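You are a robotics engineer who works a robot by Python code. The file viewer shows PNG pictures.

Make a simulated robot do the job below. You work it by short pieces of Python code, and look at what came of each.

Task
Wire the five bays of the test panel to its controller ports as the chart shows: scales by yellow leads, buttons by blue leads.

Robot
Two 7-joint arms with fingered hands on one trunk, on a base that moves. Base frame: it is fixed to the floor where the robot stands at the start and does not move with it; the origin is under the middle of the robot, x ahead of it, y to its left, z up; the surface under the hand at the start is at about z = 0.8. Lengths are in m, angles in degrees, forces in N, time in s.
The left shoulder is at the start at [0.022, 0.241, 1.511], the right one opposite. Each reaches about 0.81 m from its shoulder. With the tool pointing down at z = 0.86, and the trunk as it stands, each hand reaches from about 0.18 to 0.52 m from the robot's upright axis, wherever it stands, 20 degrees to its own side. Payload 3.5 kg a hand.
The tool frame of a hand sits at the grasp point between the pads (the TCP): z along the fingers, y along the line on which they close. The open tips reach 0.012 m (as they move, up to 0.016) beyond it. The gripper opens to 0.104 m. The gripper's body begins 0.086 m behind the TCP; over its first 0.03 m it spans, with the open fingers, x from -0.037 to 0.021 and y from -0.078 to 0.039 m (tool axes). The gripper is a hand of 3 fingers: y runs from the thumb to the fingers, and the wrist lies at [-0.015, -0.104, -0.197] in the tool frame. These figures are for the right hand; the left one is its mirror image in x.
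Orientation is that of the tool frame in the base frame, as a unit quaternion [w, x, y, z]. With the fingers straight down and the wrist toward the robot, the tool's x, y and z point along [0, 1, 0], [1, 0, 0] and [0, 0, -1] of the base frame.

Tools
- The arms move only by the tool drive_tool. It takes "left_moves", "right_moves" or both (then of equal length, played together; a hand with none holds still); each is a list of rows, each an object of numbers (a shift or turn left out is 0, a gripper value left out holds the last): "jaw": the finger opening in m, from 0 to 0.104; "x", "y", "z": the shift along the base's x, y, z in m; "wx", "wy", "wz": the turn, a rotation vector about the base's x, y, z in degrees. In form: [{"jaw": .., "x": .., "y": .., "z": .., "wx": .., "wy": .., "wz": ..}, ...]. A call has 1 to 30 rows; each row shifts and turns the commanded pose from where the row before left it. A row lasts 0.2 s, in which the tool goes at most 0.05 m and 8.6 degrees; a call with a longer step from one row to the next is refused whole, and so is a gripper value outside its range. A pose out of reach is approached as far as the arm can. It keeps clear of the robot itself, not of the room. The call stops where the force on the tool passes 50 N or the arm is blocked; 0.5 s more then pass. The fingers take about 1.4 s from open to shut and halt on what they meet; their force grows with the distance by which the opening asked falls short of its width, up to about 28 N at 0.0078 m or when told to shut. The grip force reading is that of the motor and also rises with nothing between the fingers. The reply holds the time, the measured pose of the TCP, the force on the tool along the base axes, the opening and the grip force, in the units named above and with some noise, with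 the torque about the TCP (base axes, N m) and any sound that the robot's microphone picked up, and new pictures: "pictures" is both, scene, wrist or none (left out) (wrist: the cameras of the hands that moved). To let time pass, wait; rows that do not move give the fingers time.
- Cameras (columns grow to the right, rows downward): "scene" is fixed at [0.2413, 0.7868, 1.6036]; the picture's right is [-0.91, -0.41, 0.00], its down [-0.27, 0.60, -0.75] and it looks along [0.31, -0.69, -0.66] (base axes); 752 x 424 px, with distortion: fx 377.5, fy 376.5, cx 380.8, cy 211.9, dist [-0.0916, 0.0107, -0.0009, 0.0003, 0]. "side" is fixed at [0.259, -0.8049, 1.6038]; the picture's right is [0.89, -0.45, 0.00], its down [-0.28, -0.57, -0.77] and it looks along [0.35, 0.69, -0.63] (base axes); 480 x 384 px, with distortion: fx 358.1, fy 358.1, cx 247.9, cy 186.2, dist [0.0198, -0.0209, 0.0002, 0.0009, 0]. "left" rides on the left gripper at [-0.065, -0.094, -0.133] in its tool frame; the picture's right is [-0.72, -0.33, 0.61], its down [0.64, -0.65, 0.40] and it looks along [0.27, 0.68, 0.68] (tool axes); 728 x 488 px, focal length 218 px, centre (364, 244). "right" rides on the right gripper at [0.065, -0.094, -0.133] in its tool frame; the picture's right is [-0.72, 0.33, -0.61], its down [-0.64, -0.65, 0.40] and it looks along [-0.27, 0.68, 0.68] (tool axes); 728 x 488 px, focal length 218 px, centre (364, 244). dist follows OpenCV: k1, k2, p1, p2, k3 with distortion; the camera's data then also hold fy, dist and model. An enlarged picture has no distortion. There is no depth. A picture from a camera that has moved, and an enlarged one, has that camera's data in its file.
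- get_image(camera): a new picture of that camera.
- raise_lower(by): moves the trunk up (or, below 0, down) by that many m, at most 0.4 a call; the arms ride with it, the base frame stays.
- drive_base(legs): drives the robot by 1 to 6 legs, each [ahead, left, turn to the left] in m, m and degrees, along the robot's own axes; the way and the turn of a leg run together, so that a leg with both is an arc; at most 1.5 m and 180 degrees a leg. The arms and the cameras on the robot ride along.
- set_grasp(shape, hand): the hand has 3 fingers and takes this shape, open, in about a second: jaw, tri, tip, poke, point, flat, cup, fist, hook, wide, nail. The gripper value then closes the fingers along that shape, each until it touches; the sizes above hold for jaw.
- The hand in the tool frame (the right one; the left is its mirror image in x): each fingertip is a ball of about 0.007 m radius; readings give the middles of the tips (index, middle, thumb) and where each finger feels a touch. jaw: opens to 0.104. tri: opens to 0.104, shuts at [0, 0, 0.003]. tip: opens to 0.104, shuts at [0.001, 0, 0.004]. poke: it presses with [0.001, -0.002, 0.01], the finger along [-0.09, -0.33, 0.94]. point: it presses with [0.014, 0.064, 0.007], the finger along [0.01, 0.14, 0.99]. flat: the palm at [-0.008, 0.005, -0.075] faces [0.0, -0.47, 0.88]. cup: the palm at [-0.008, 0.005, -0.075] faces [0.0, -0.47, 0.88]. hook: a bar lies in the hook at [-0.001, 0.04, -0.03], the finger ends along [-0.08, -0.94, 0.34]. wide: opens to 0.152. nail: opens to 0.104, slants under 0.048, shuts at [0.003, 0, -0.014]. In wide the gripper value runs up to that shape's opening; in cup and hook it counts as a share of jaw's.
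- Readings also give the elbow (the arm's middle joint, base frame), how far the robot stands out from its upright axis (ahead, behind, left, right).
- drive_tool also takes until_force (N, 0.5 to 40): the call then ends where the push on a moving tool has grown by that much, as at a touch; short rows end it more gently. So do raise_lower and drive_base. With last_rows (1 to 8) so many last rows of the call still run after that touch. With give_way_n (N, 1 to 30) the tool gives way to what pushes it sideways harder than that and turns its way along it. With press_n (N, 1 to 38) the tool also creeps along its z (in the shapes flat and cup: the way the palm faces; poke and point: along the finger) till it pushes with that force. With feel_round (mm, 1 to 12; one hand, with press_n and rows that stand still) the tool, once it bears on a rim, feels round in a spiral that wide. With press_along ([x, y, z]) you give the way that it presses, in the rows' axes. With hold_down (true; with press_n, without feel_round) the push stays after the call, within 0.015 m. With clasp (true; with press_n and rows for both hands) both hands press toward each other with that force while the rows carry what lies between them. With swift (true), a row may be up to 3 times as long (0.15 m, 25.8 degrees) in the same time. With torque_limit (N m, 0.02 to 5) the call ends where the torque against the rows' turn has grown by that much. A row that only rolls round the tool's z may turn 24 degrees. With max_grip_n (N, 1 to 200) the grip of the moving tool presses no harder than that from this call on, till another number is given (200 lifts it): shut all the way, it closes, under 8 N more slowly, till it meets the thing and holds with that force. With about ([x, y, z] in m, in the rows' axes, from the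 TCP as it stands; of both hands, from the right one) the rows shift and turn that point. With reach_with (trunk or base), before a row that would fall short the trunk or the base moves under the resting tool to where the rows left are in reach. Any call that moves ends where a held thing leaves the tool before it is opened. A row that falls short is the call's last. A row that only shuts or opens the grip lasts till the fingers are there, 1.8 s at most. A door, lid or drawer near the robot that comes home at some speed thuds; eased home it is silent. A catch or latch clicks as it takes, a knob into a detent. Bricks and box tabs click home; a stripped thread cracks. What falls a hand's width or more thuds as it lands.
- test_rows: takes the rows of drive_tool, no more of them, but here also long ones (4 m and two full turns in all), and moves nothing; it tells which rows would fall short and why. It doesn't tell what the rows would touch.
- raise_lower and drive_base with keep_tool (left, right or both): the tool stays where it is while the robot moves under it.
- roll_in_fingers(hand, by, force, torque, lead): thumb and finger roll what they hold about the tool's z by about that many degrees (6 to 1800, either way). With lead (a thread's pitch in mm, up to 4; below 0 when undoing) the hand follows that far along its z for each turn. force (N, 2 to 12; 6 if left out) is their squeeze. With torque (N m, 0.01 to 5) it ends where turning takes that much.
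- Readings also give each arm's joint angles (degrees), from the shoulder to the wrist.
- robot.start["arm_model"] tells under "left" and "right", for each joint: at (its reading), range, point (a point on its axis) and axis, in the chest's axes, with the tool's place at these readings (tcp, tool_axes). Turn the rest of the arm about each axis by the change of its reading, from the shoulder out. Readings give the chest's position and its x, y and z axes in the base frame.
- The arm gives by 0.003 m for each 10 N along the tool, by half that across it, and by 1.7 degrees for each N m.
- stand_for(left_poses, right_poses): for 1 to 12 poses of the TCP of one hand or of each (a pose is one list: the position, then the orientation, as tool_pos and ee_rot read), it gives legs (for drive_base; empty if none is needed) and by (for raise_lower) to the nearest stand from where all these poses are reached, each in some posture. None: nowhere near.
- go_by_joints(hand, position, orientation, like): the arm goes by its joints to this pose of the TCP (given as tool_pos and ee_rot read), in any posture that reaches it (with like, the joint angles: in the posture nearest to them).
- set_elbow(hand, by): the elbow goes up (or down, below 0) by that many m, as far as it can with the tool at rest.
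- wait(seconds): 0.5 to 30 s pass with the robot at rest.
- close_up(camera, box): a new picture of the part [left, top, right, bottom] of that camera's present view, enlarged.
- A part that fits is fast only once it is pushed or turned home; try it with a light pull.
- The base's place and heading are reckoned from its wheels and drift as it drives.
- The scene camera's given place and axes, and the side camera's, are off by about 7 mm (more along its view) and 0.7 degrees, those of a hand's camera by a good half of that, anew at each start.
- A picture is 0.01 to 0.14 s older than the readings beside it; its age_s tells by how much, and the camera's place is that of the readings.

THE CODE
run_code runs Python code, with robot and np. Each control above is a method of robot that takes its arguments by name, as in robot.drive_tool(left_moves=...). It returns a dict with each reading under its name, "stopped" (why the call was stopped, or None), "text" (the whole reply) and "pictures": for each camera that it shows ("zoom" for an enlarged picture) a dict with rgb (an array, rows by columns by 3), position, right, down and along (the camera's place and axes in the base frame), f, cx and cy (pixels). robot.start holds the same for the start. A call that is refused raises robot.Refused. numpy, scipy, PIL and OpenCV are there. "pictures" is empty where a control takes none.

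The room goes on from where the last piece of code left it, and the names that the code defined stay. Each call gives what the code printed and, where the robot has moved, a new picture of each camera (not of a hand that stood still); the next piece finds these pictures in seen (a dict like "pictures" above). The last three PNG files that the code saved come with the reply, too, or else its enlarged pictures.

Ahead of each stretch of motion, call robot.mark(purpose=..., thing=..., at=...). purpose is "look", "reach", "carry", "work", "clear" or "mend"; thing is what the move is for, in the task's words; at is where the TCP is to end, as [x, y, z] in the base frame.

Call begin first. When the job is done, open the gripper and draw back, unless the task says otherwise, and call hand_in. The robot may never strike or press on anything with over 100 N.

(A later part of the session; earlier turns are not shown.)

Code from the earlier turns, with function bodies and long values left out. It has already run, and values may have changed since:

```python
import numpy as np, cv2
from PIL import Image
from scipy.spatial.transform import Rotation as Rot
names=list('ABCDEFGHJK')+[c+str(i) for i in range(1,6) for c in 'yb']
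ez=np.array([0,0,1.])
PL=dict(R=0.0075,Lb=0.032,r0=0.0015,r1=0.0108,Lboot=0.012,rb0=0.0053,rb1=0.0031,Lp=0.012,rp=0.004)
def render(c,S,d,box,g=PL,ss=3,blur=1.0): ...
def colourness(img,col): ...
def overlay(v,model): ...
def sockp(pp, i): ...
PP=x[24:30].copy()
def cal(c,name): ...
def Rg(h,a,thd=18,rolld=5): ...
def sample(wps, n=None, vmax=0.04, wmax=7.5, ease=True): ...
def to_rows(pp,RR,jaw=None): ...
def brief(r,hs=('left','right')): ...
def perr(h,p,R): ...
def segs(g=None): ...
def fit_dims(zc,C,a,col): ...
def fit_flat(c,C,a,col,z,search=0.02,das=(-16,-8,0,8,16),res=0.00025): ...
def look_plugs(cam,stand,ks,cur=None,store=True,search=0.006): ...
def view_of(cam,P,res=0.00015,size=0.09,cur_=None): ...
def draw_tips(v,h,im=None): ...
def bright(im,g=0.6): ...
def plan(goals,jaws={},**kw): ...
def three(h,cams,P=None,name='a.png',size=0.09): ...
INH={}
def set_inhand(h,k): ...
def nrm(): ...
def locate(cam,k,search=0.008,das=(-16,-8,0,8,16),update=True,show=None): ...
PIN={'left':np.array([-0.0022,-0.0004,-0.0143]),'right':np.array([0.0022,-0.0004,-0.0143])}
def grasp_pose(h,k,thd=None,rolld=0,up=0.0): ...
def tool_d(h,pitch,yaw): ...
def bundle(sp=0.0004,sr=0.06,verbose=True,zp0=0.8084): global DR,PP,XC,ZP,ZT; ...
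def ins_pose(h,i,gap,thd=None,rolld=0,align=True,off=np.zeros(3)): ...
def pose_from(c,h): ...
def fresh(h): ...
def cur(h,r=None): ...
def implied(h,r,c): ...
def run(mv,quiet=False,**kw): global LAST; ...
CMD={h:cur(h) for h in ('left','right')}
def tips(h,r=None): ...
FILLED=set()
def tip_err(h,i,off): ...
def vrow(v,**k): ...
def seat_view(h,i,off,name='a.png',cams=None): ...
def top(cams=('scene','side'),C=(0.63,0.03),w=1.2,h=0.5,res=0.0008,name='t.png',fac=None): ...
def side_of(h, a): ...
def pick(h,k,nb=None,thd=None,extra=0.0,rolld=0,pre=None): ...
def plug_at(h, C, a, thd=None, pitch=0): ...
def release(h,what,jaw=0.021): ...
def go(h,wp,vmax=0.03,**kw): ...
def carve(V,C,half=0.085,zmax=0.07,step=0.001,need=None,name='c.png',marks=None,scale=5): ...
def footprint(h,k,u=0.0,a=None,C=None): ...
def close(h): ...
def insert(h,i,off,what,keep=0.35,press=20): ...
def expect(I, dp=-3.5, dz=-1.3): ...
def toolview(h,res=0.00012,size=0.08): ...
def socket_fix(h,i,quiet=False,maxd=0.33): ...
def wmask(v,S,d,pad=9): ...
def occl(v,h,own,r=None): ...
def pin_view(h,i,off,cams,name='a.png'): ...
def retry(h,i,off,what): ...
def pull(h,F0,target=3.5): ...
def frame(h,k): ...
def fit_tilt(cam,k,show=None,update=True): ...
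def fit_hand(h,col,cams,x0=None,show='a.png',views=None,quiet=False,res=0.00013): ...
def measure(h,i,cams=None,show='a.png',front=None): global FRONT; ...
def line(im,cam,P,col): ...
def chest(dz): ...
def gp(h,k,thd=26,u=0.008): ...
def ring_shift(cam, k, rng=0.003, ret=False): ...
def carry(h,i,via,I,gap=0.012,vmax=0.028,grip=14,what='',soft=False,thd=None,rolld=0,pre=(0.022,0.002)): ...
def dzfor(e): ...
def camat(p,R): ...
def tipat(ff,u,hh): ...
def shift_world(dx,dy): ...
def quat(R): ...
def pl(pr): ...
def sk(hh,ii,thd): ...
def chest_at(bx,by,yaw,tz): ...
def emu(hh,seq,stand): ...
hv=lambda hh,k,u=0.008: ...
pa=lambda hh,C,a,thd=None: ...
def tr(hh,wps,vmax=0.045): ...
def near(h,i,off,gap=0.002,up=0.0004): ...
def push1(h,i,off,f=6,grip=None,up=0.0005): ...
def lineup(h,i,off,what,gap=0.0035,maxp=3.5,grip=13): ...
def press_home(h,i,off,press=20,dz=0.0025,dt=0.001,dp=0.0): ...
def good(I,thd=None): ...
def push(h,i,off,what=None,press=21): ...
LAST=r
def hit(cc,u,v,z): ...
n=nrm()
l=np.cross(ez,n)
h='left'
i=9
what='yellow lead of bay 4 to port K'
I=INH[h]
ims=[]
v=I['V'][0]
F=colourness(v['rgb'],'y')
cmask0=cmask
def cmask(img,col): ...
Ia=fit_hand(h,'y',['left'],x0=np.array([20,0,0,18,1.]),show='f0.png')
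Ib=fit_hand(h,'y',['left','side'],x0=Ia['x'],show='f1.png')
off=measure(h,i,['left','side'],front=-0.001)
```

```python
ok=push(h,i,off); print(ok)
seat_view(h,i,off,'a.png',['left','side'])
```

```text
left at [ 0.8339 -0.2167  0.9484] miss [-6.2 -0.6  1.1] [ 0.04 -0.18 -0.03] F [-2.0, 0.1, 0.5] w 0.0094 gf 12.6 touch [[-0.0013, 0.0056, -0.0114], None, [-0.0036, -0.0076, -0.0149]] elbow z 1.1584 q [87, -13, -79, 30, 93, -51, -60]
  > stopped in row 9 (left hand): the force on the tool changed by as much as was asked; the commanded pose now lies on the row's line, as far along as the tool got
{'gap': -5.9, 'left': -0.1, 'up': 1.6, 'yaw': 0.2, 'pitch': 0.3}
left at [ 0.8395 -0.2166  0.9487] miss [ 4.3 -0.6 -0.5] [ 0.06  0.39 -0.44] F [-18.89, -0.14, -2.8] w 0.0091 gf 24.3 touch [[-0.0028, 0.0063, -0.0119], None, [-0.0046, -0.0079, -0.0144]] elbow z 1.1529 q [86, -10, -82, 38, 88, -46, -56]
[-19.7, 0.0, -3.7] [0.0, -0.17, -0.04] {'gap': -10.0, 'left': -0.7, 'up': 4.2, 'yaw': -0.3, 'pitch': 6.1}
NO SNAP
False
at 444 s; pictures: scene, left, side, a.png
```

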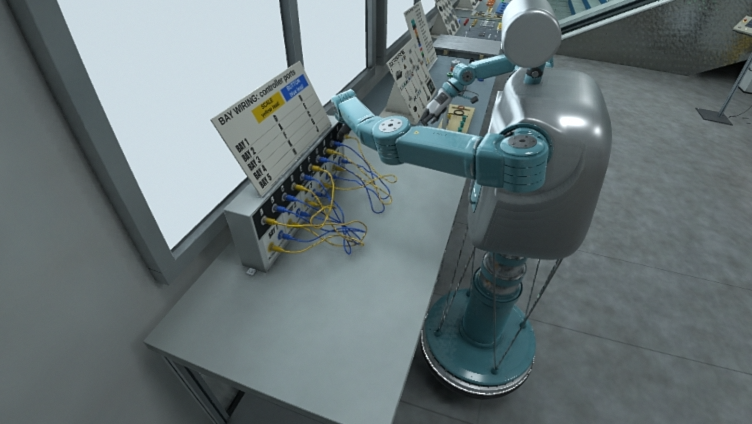

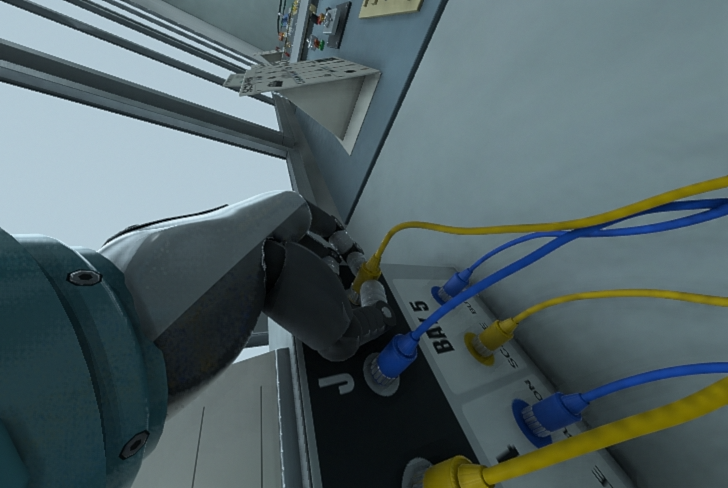

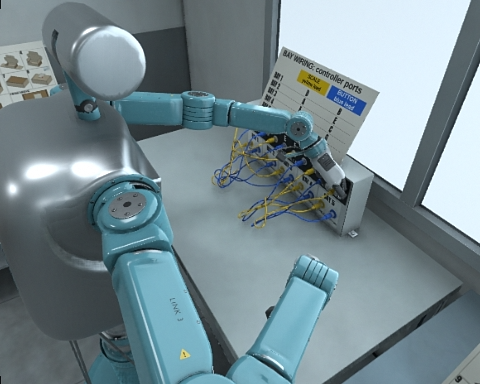

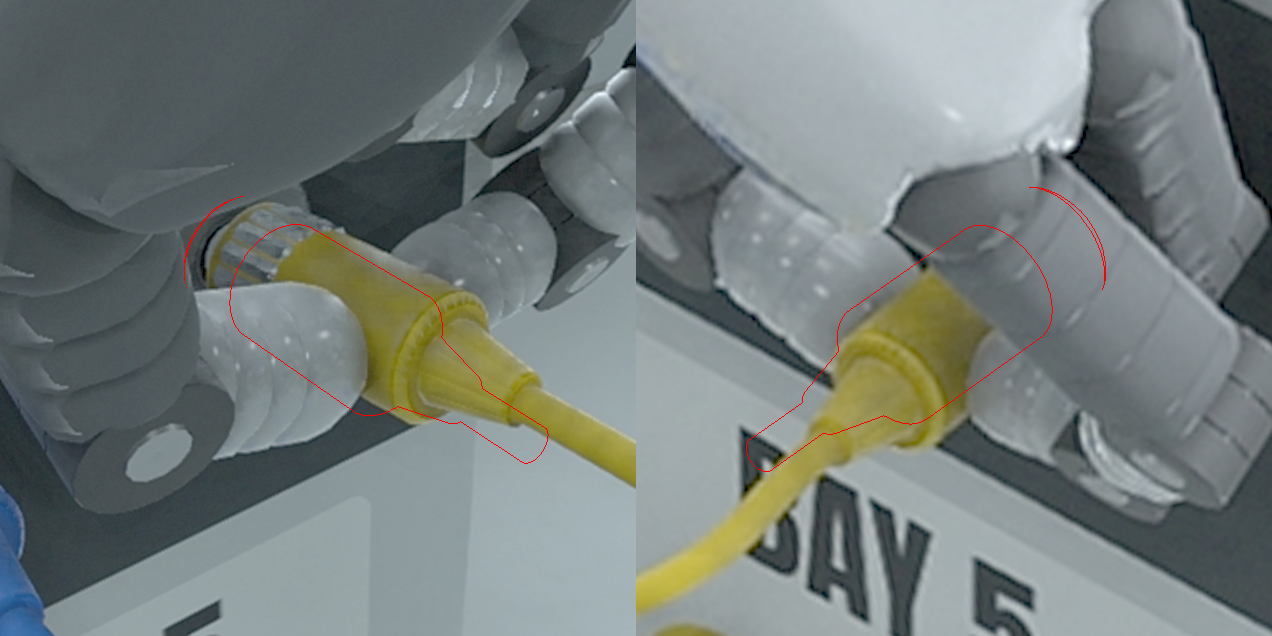

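```python
INH_K=INH[h]
off=measure(h,i,['left','side'],front=-0.001)
p,R=cur(h); I=INH[h]; d=R@I['d']; S=p+R@I['S']; rear=S-0.03*d; e=rear-(sockp(PP,i)+off)
print('rear: along',round(e@n*1000,1),'left',round(e@l*1000,1),'up',round(e[2]*1000,1),'side shift',I['sh'], LAST['left_force'], LAST['left_touch'], LAST['left_fingertips'])
print(np.round([( (t-sockp(PP,i)-off)@n*1000,(t-sockp(PP,i)-off)@l*1000,(t-sockp(PP,i)-off)[2]*1000) for t in tips(h)],1))
```

```text
in hand left ['left', 'side'] [15.4, -0.6, 0.6, 24.1, -6.2, -0.8, -0.3] err [0.12, 0.109] tip [22.  -3.4 -4.1]
rings [('H', 16), ('J', 38), ('b4', 29), ('y5', 38), ('b5', 27)] -> socket offset [-0.39 -0.58  0.19] median 0.13
{'gap': -7.1, 'left': 0.5, 'up': 0.7, 'yaw': 6.3, 'pitch': 0.5}
rear: along -33.6 left -4.0 up 0.3 side shift [-0.76229986 -0.25682162] [-19.7, 0.0, -3.7] [[-0.0028, 0.0063, -0.0119], None, [-0.0046, -0.0079, -0.0144]] [[-0.0041, 0.0114, -0.014], [0.0089, -0.0022, -0.0587], [-0.006, -0.012, -0.0162]]
[[-20.7 -14.3  -1.2]
 [-27.5  -0.7  44.8]
 [-23.3   9.1   0. ]]
at 444 s; pictures: a.png
```

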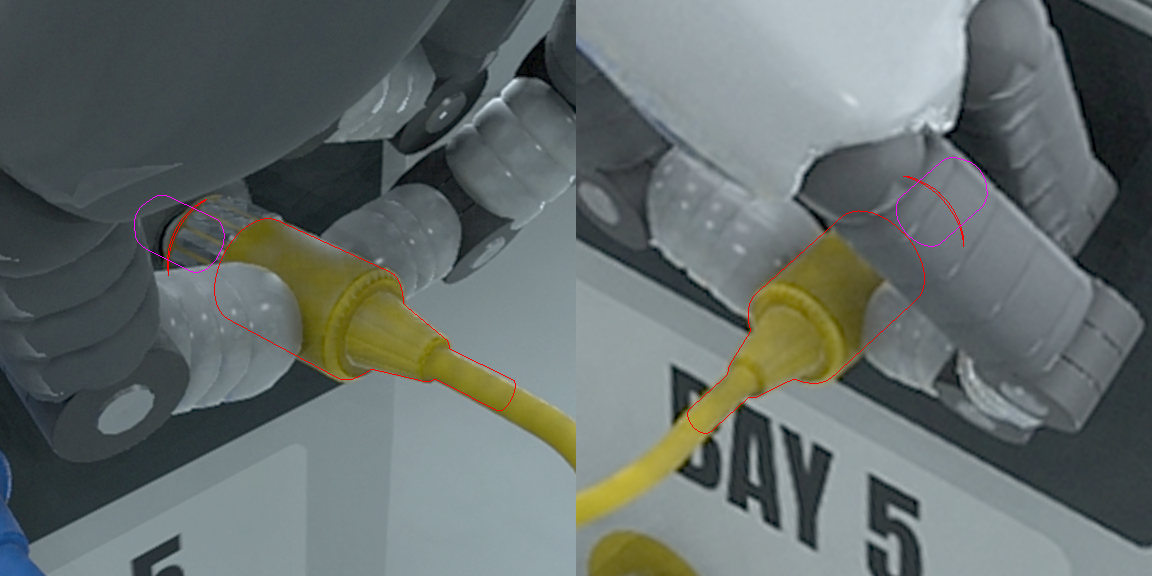

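```python
p,R=CMD[h]; w=np.array([0,0,-4.0])-2.0*l; Rd=Rot.from_rotvec(np.radians(w)).as_matrix(); c=R@PIN[h]
d=0.003*l-0.0003*ez+c-Rd@c
row=dict(vrow(d/3),wx=w[0]/3,wy=w[1]/3,wz=w[2]/3)
robot.mark(purpose='work',thing=what,at=(p+d+0.004*n).tolist())
r=run({h+'_moves':[row]*3+[{}]*4},press_n=20,press_along=n.tolist(),max_grip_n=26); print(r[h+'_force'],r[h+'_ft_torque'],{k:float(v) for k,v in tip_err(h,i,off).items()})
if 'snap' in r['text']:
    F=pull(h,np.array(r[h+'_force'])@n); print(F)
    if F>1.2: FILLED.add(i)
seat_view(h,i,off,'a.png',['left','side'])
```

```text
left at [ 0.8451 -0.2149  0.9476] miss [ 5.5 -0.7 -1. ] [-0.23  0.07  0.22] F [-16.83, -1.77, -2.31] w 0.0088 gf 26.1 touch [[-0.0022, 0.0068, -0.0121], None, [-0.0052, -0.0073, -0.0137]] elbow z 1.1505 q [85, -10, -79, 35, 90, -46, -64]
  > heard: snap
[-20.0, 0.7, -3.7] [-0.02, -0.15, -0.05] {'gap': -12.6, 'left': 0.7, 'up': 0.2, 'yaw': 2.6, 'pitch': 2.4}
pull 2.6 w 0.0077
2.6105300118878874
at 448 s; pictures: scene, left, side, a.png
```

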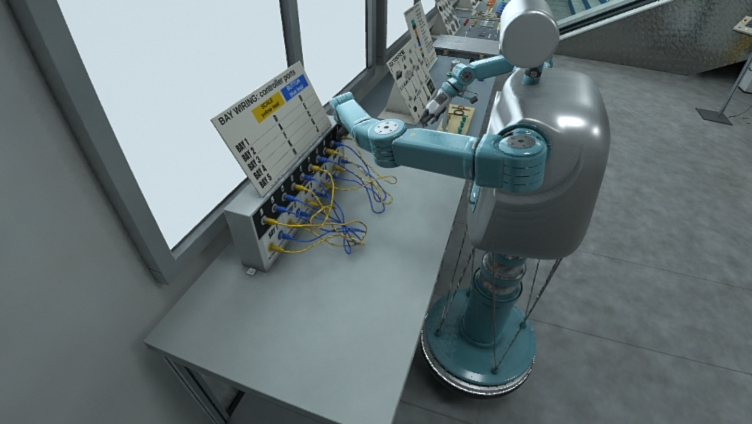

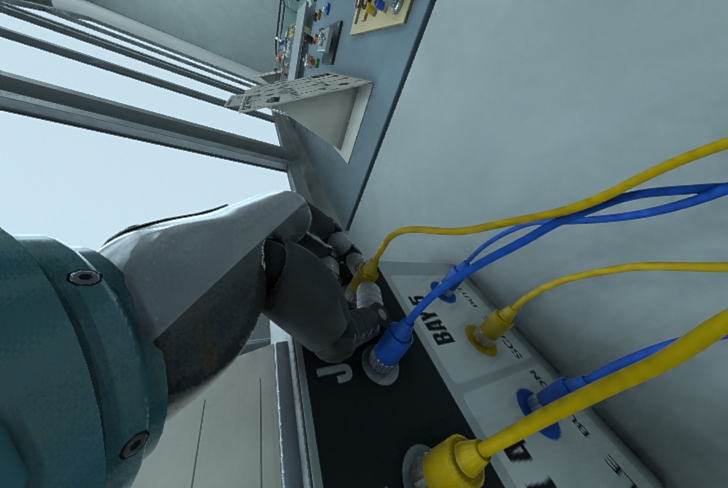

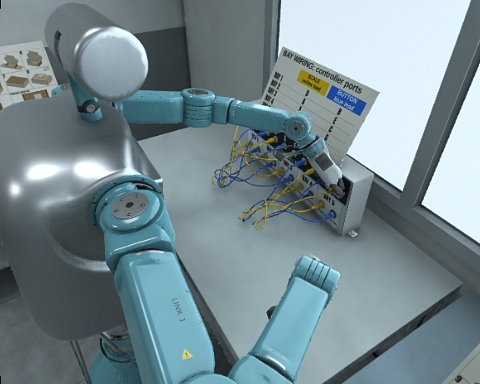

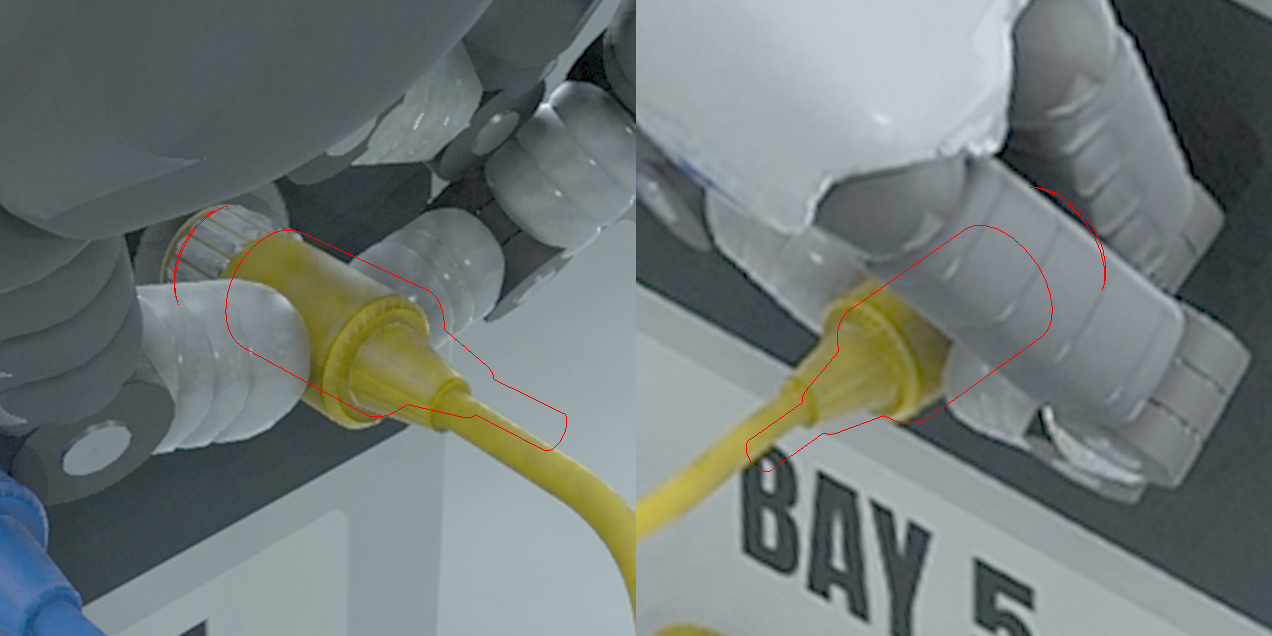

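```python
p,R=CMD[h]
restL=[pa(h,np.array([0.72,-0.15,1.025]),5,24),pa(h,np.array([0.615,-0.04,1.035]),8,22)]
p1=p-0.002*l
wp0=[(p1-0.007*n+0.016*ez,R),(p1-0.035*n+0.04*ez,R)]
t=tr(h,wp0+restL); print(t)
if 'every row' in t:
    robot.mark(purpose='clear',thing='yellow lead in port K',at=restL[-1][0].tolist())
    r=run({h+'_moves':[dict(vrow(-0.002*l),jaw=0.0185),{},{}]}); p,R=CMD[h]
    seat_view(h,i,off,'a.png',['left','side'])
```

```text
every row is in reach
left at [ 0.8399 -0.2136  0.9489] miss [-1.4  0.1  1.6] [-0.08 -0.14  0.02] F [0.11, -0.62, 0.0] w 0.0187 gf 0.0 touch [None, None, [-0.0027, -0.0464, -0.016]] elbow z 1.1527 q [87, -7, -84, 42, 92, -44, -59]
at 449 s; pictures: scene, left, side, a.png
```

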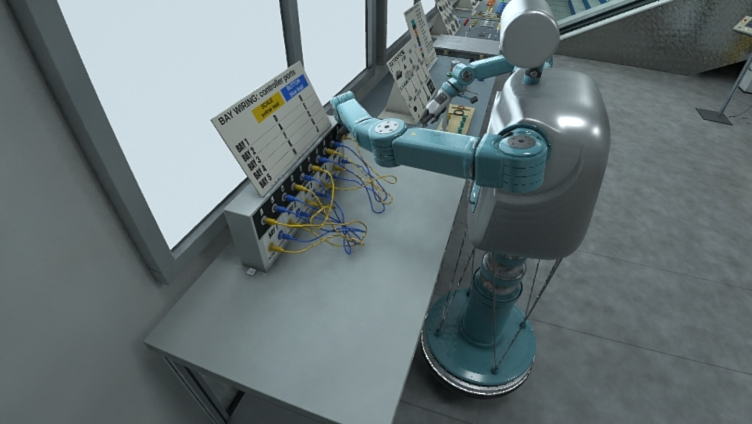

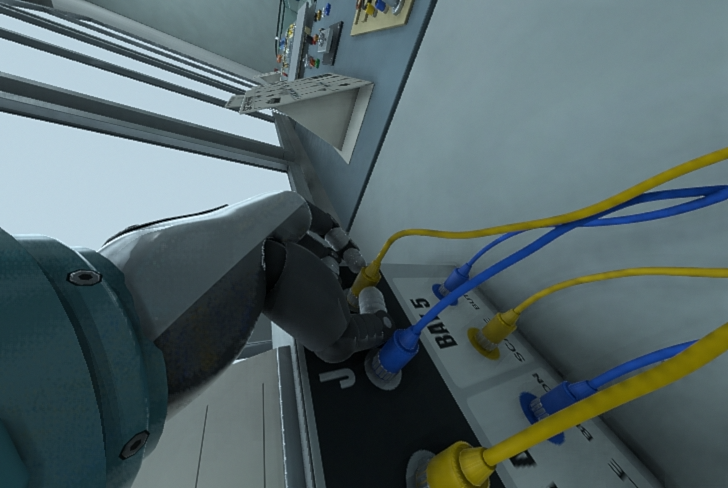

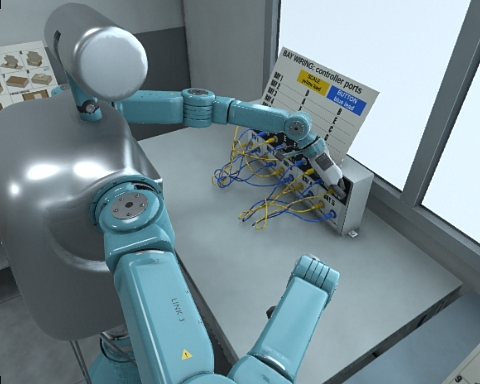

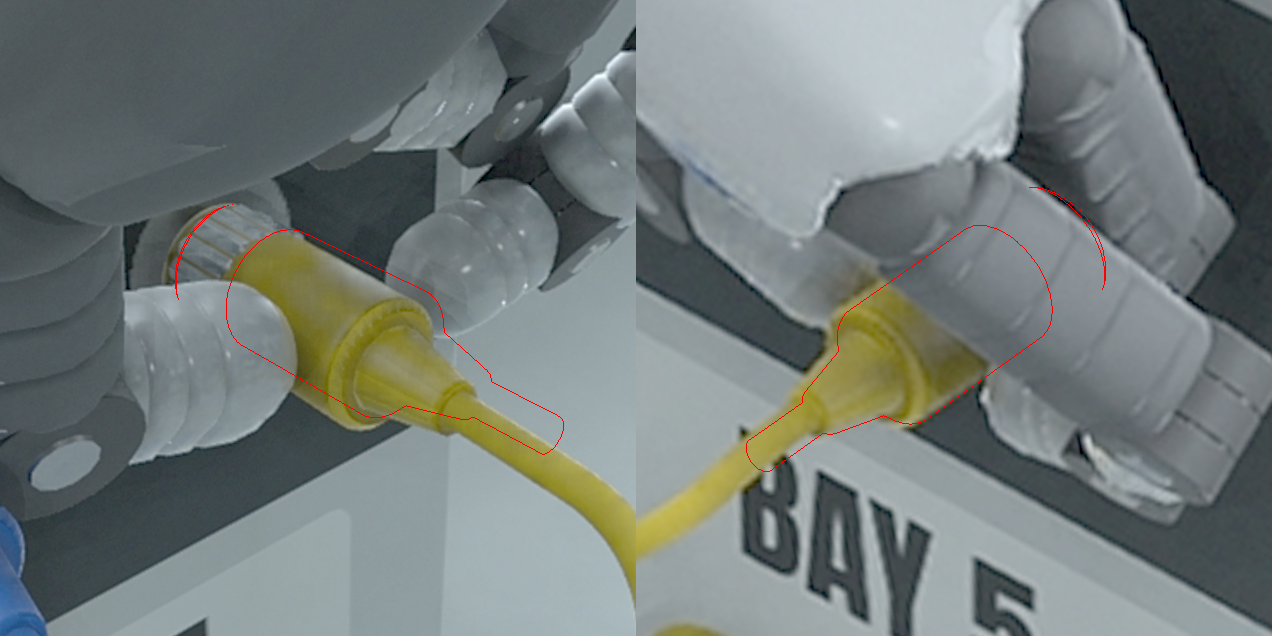

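```python
p,R=CMD[h]
wp0=[(p-0.005*n+0.016*ez-0.002*l,R),(p-0.035*n+0.042*ez-0.002*l,R)]
mv=plan({h:wp0+restL},vmax=0.03); rows=mv['left_moves']; N=len(rows); print(N)
rr=[{} for _ in rows]; z=0; k0=None
for k,w in enumerate(rows):
    z+=w.get('z',0)
    if k0 is None and z>0.05: k0=k
for k in range(k0,N):
    j=0.02+(0.08-0.02)*min(1,(k-k0+1)/max(1,N-k0-1)); rows[k]['jaw']=j; rr[k]['jaw']=max(j,0.0216)
mv=dict(left_moves=rows,right_moves=rr); t=robot.test_rows(**mv)['text']; print(t.split('\n')[0],k0)
if 'every row is in reach' in t: r=run(mv)
```

```text
12
every row is in reach 3
left at [ 0.622  -0.0406  1.0209] miss [-0.4 -1.3 -1.7] [-0.16 -0.11  0.  ] F [0.1, -0.2, -0.1] w 0.0778 gf 0.0 touch None elbow z 1.2099 q [99, 46, -91, 128, 72, -50, -5]
right at [ 0.6065 -0.4591  0.9363] miss [ 0.8  1.4 -1. ] [0.04 0.16 0.14] F [0.2, -1.0, 1.1] w 0.0804 gf 0.1 touch None elbow z 1.1898 q [103, 102, -112, 132, 85, -36, -45]
at 452 s; pictures: scene, right, left, side
```

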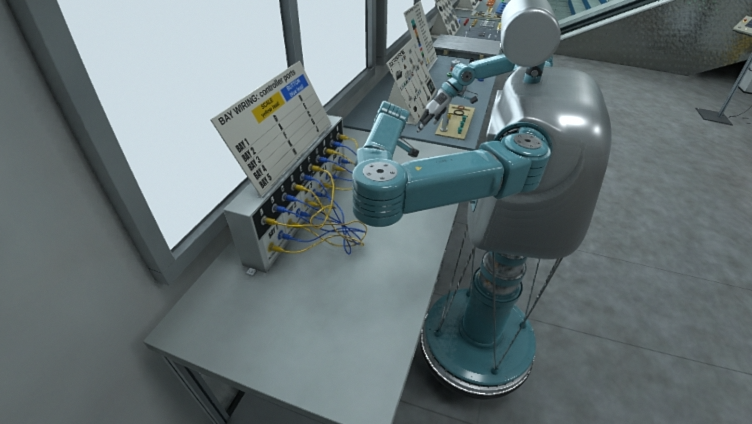

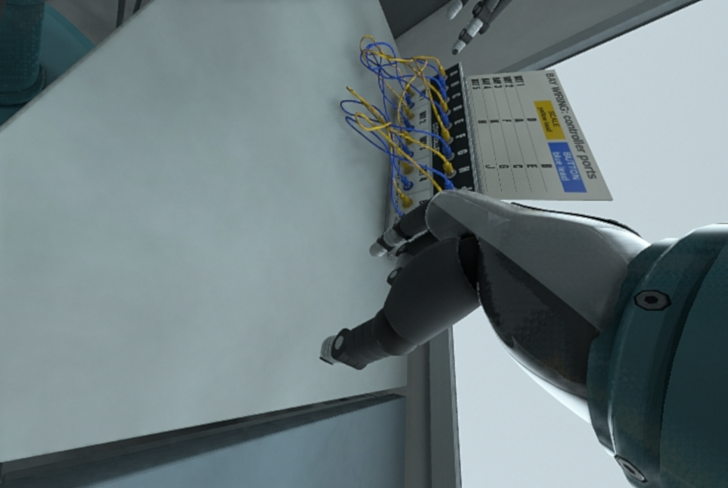

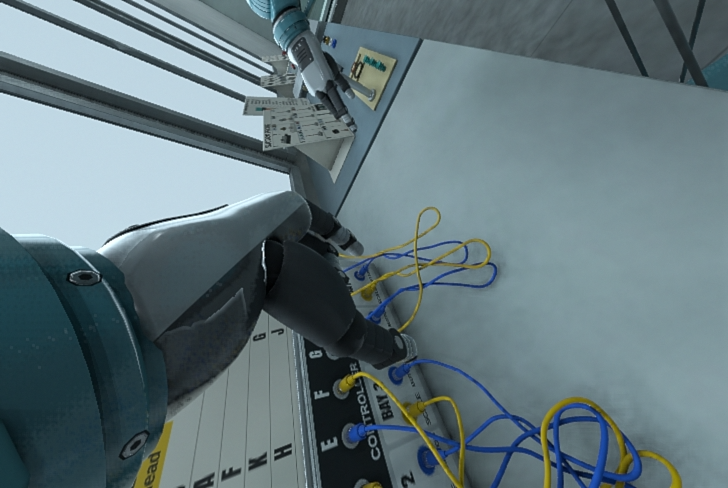

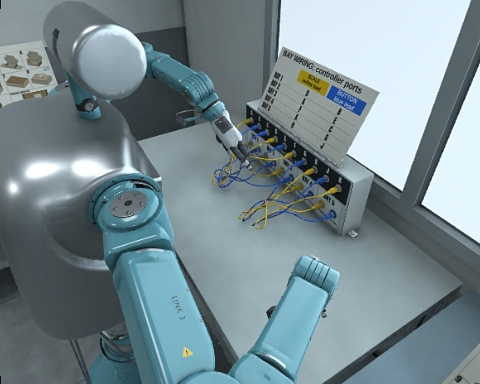

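```python
cmask=cmask0
for cam,name in (('side','s1.png'),('scene','s2.png')):
    tiles=[]
    for k in range(20):
        v,_=view_of(cam,sockp(PP,k)-0.018*nrm(),res=0.00018,size=0.063); N=v['rgb'].shape[0]
        im=overlay(dict(rgb=bright(v['rgb'],0.5)),render(v,sockp(PP,k),nrm(),(0,0,N,N),ss=1,blur=0.5)).copy()
        cv2.putText(im,names[k],(8,30),cv2.FONT_HERSHEY_SIMPLEX,1.0,(255,0,255),2); tiles.append(im)
    Image.fromarray(np.vstack([np.hstack(tiles[a:a+5]) for a in range(0,20,5)])).save(name)
z=robot.close_up(camera='side',box=[225,40,395,240])['pictures']['zoom']; z2=robot.close_up(camera='scene',box=[200,55,345,200])['pictures']['zoom']
a=cv2.resize(z['rgb'],None,fx=900/z['rgb'].shape[0],fy=900/z['rgb'].shape[0]); b=cv2.resize(z2['rgb'],None,fx=900/z2['rgb'].shape[0],fy=900/z2['rgb'].shape[0])
Image.fromarray(np.hstack([a[:900],b[:900]])).save('s3.png')
```

```text
at 452 s; pictures: s1.png, s2.png
```

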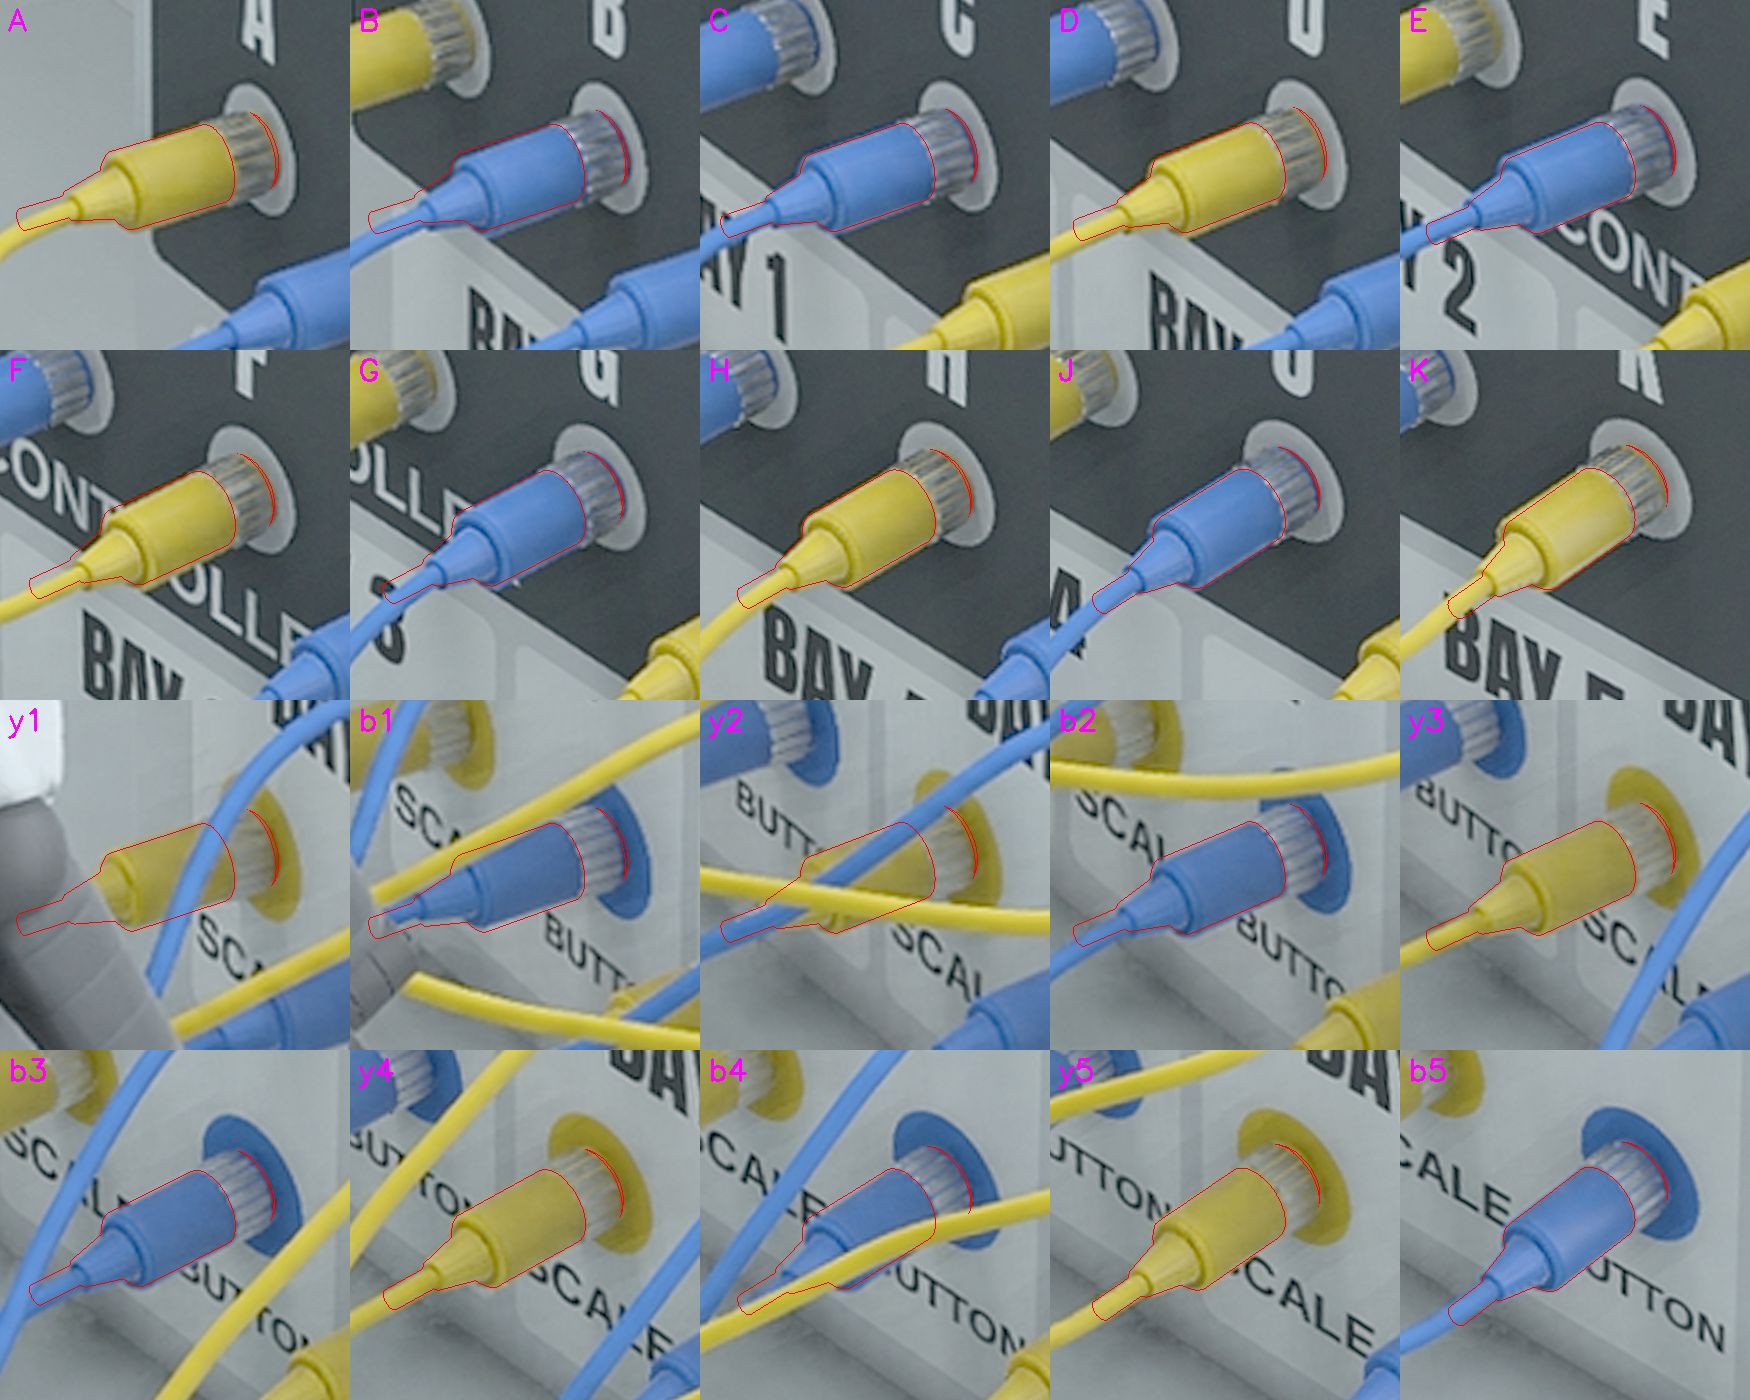

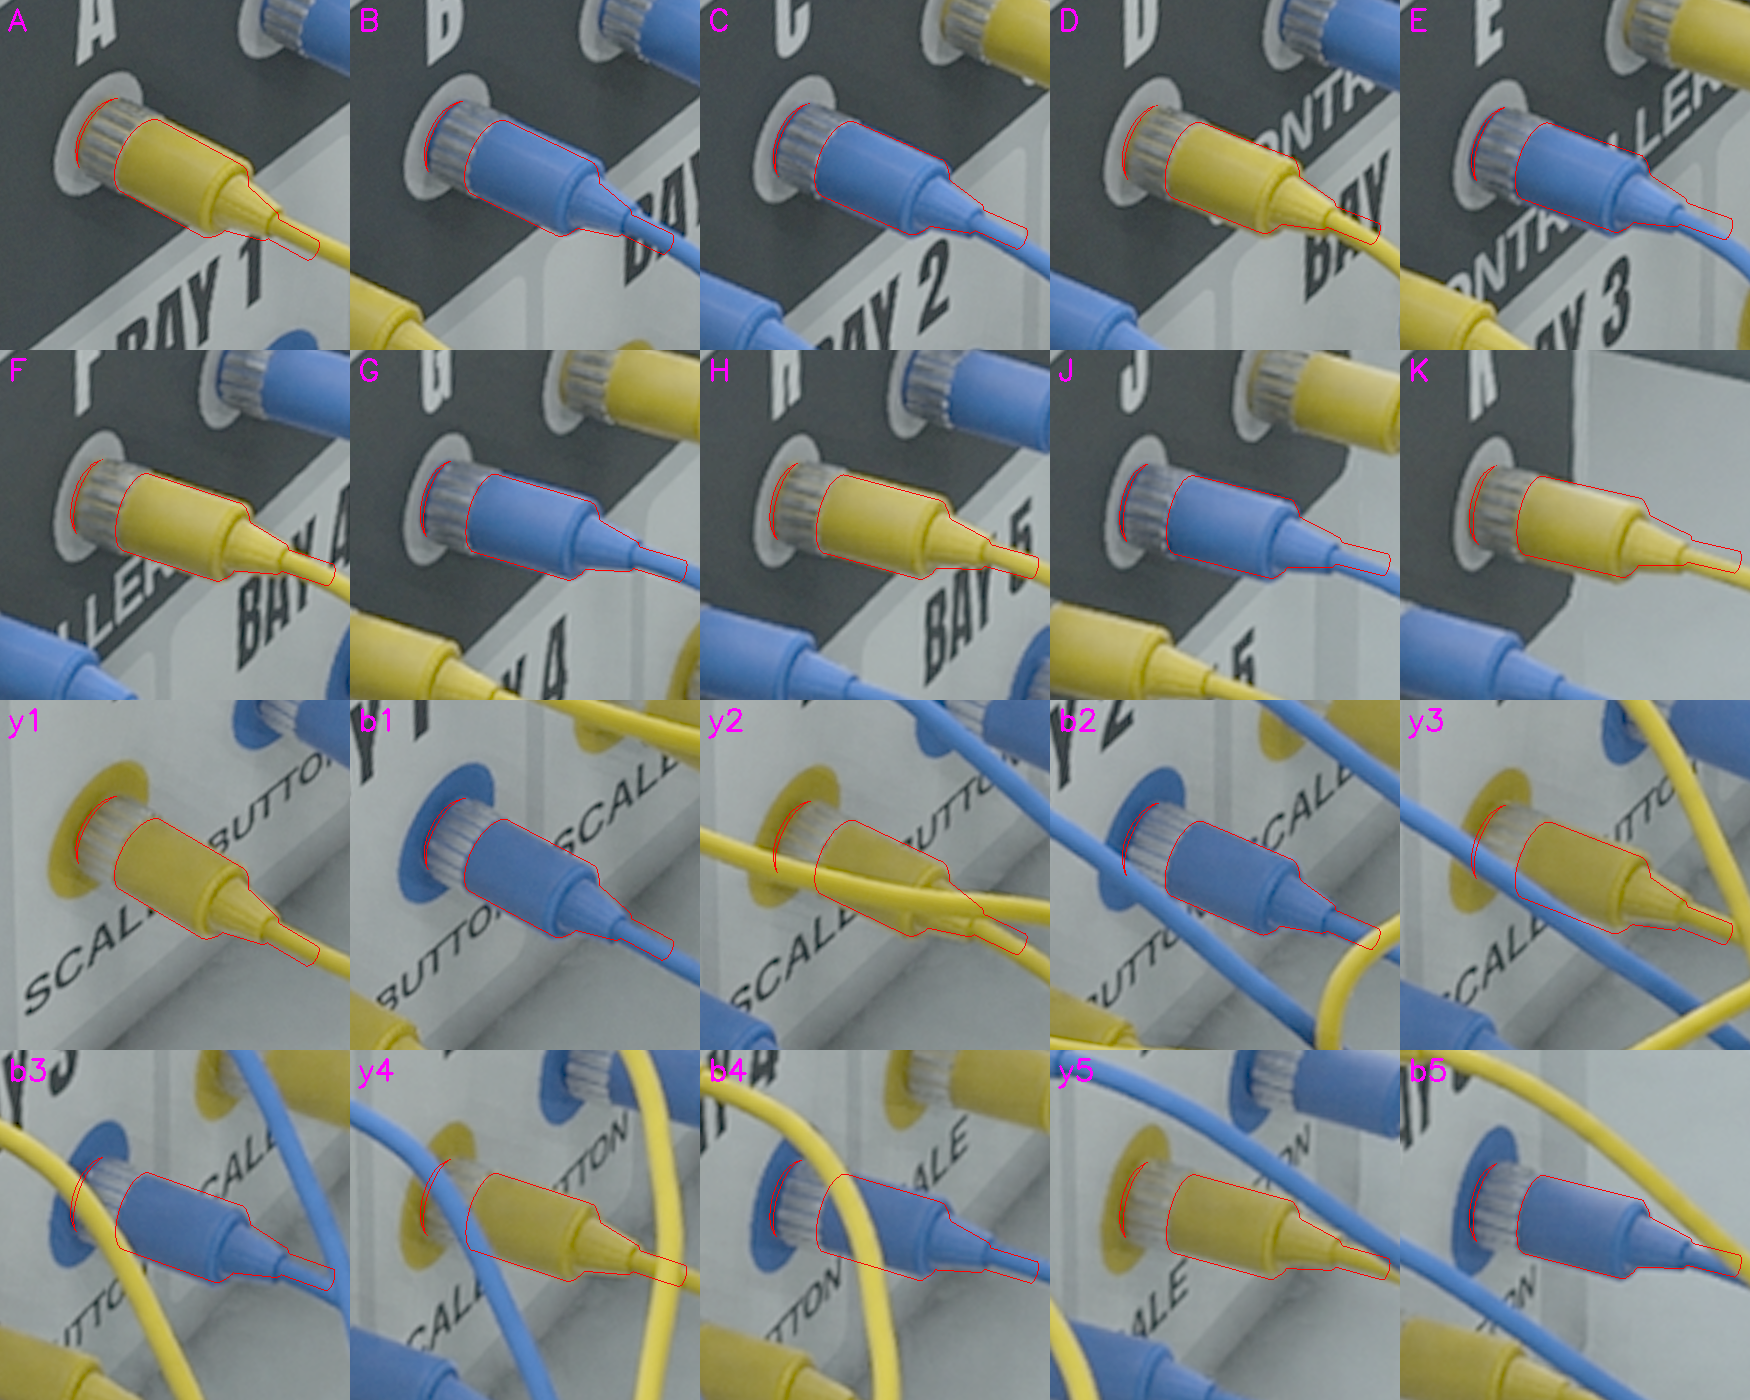

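```python
z=robot.close_up(camera='side',box=[250,40,390,175])['pictures']['zoom']; Image.fromarray(z['rgb']).resize((z['rgb'].shape[1]*2,z['rgb'].shape[0]*2),Image.LANCZOS).save('c1.png')
def mosaic(cam,box,nx,ny,S=7):
    c=cal(robot.get_image(camera=cam)['pictures'][cam],cam); return c
for cam,name,C,size in (('side','c2.png',np.array([0.72,0.03,0.88]),0.62),('scene','c3.png',np.array([0.72,0.10,0.88]),0.46)):
    v,_=view_of(cam,C,res=size/1300,size=size); Image.fromarray(bright(v['rgb'],0.6)).save(name)
```

```text
at 452 s; pictures: c1.png, c2.png, c3.png
```

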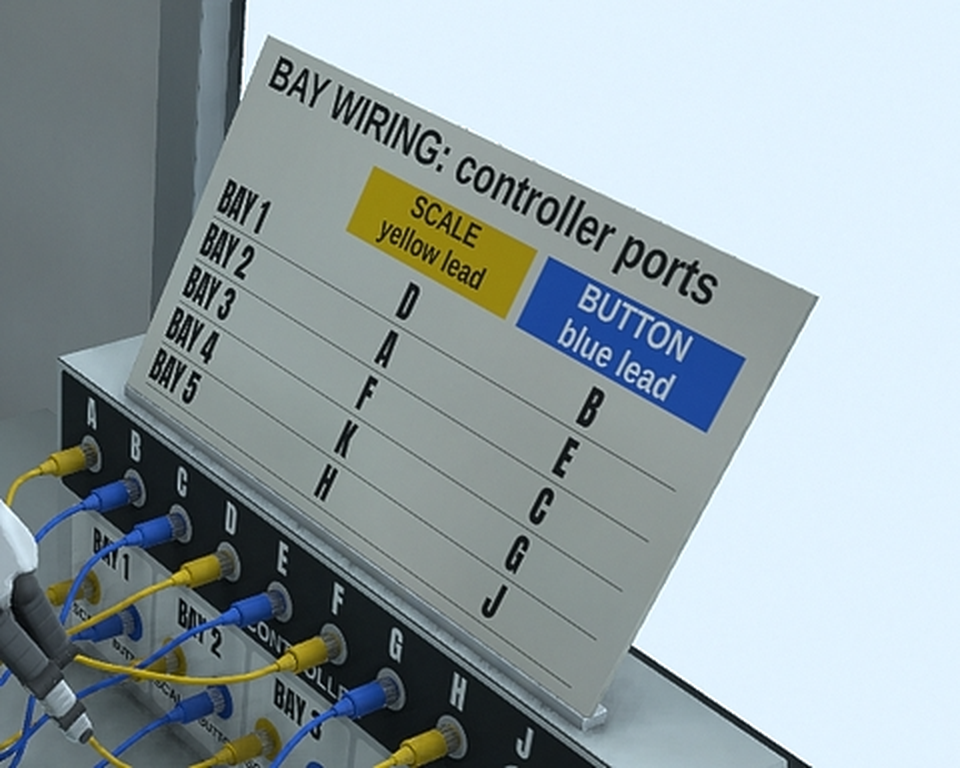

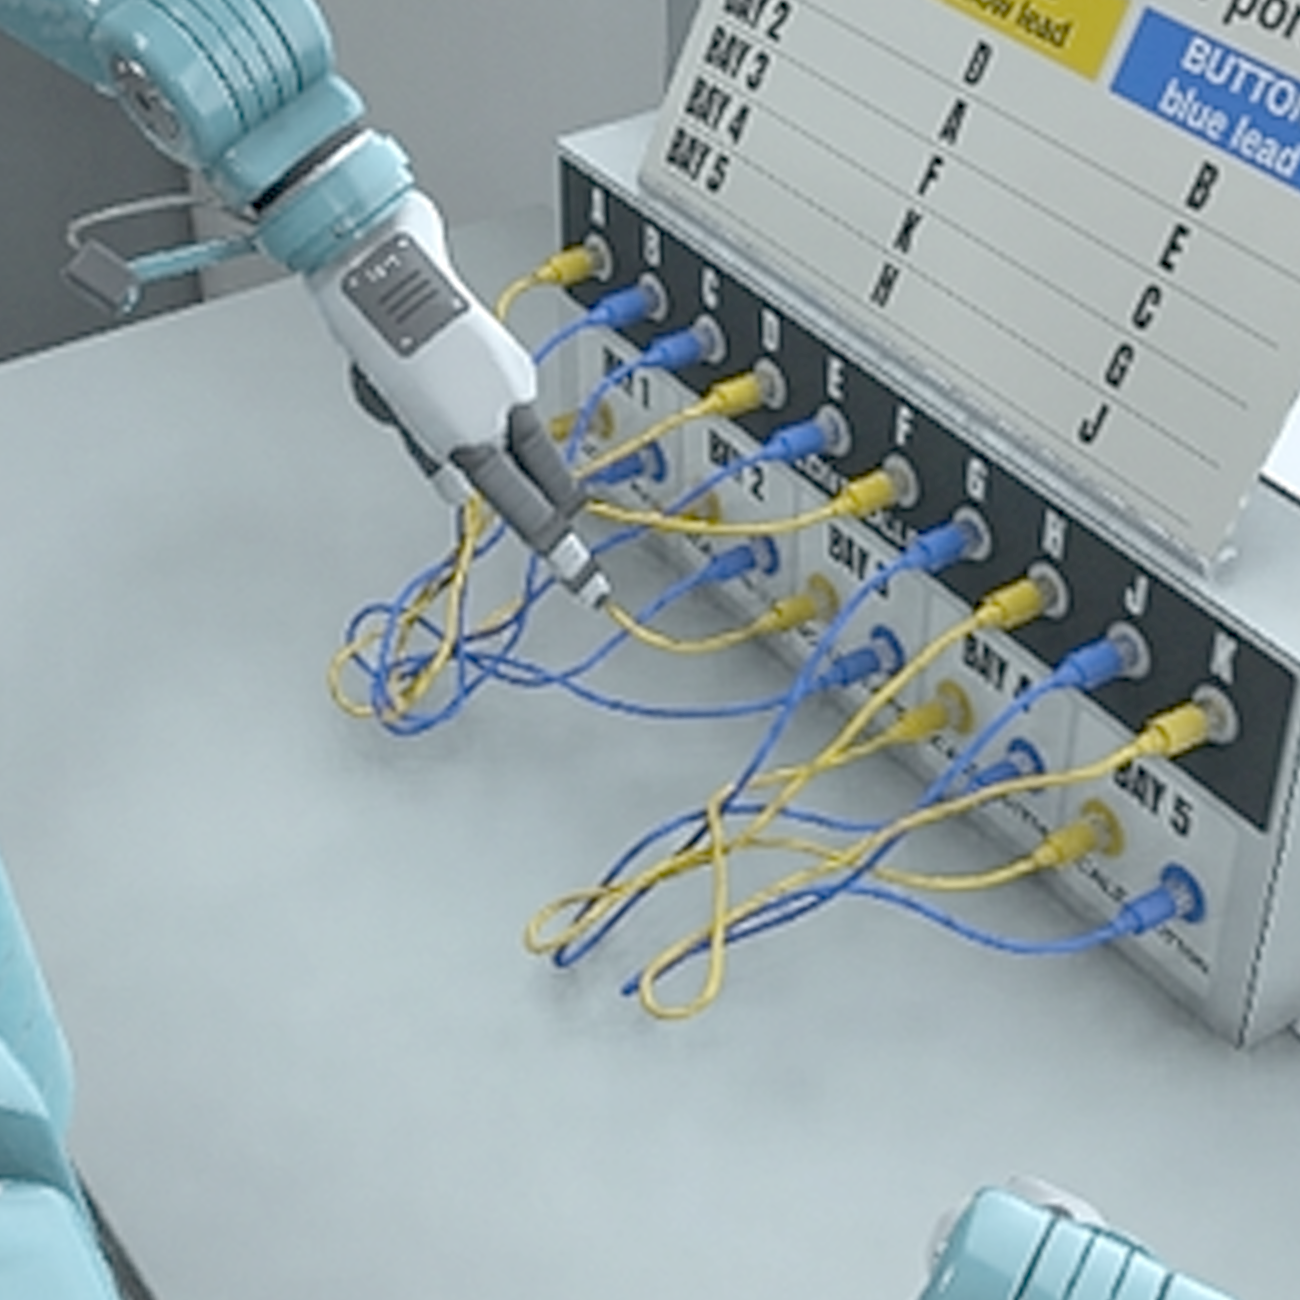

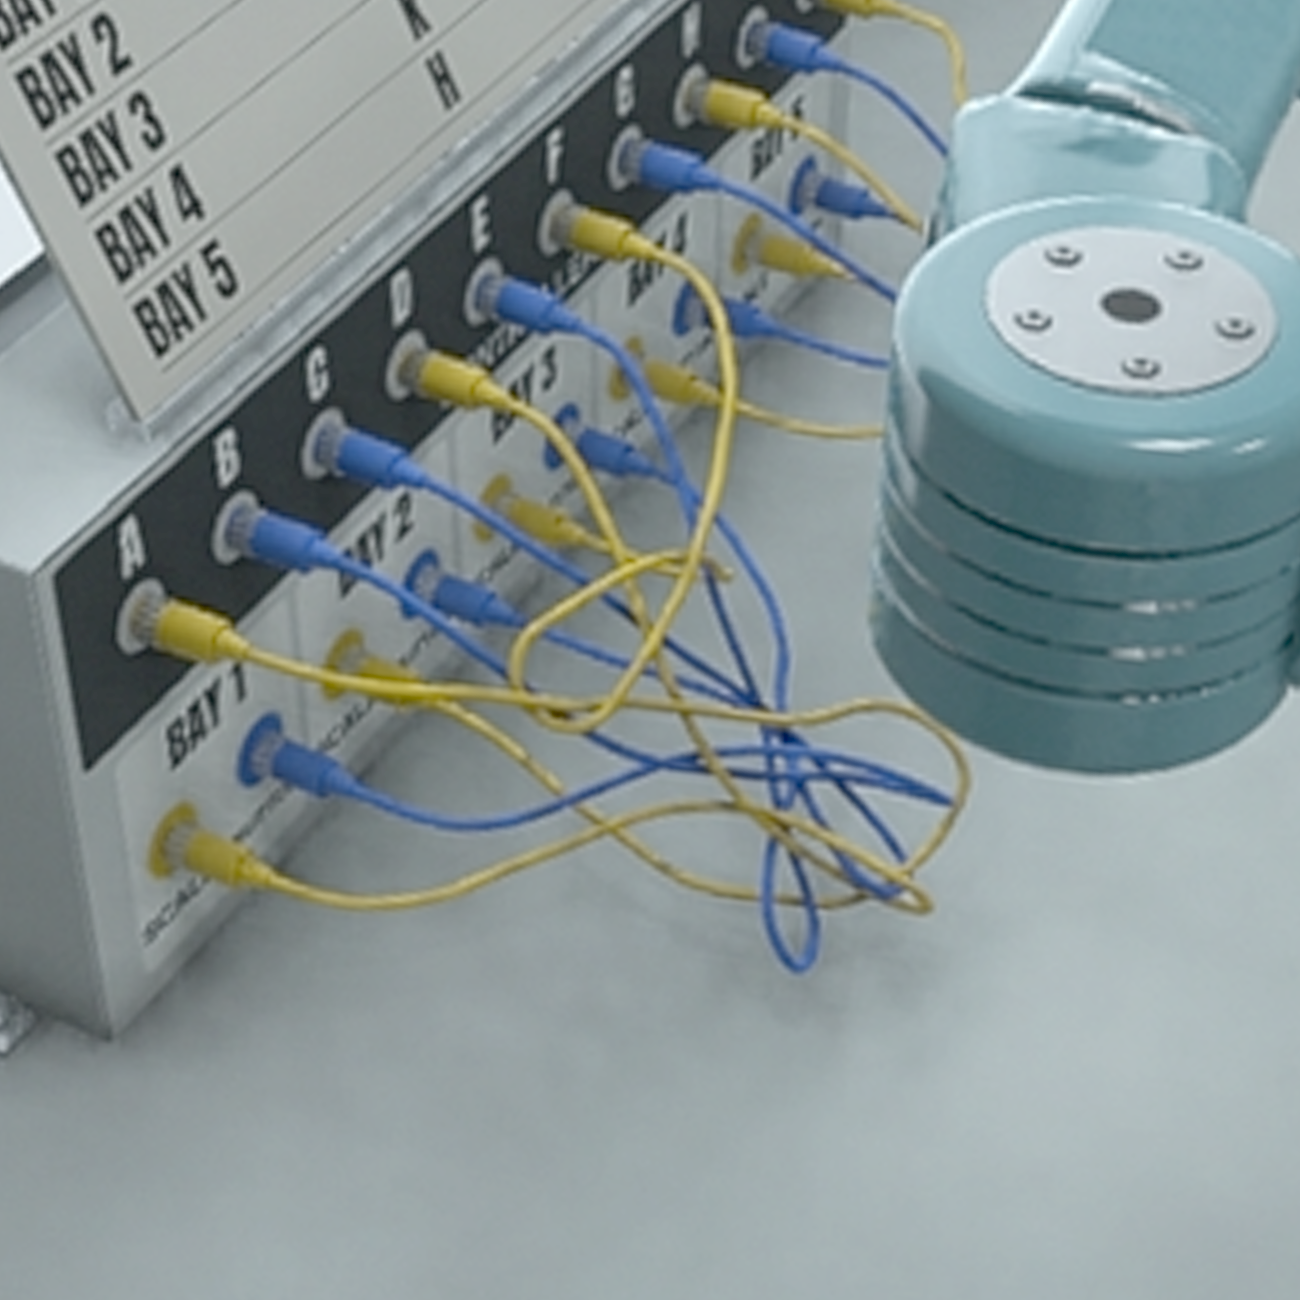

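Request:
hand_in()

```text
Handed in.
```

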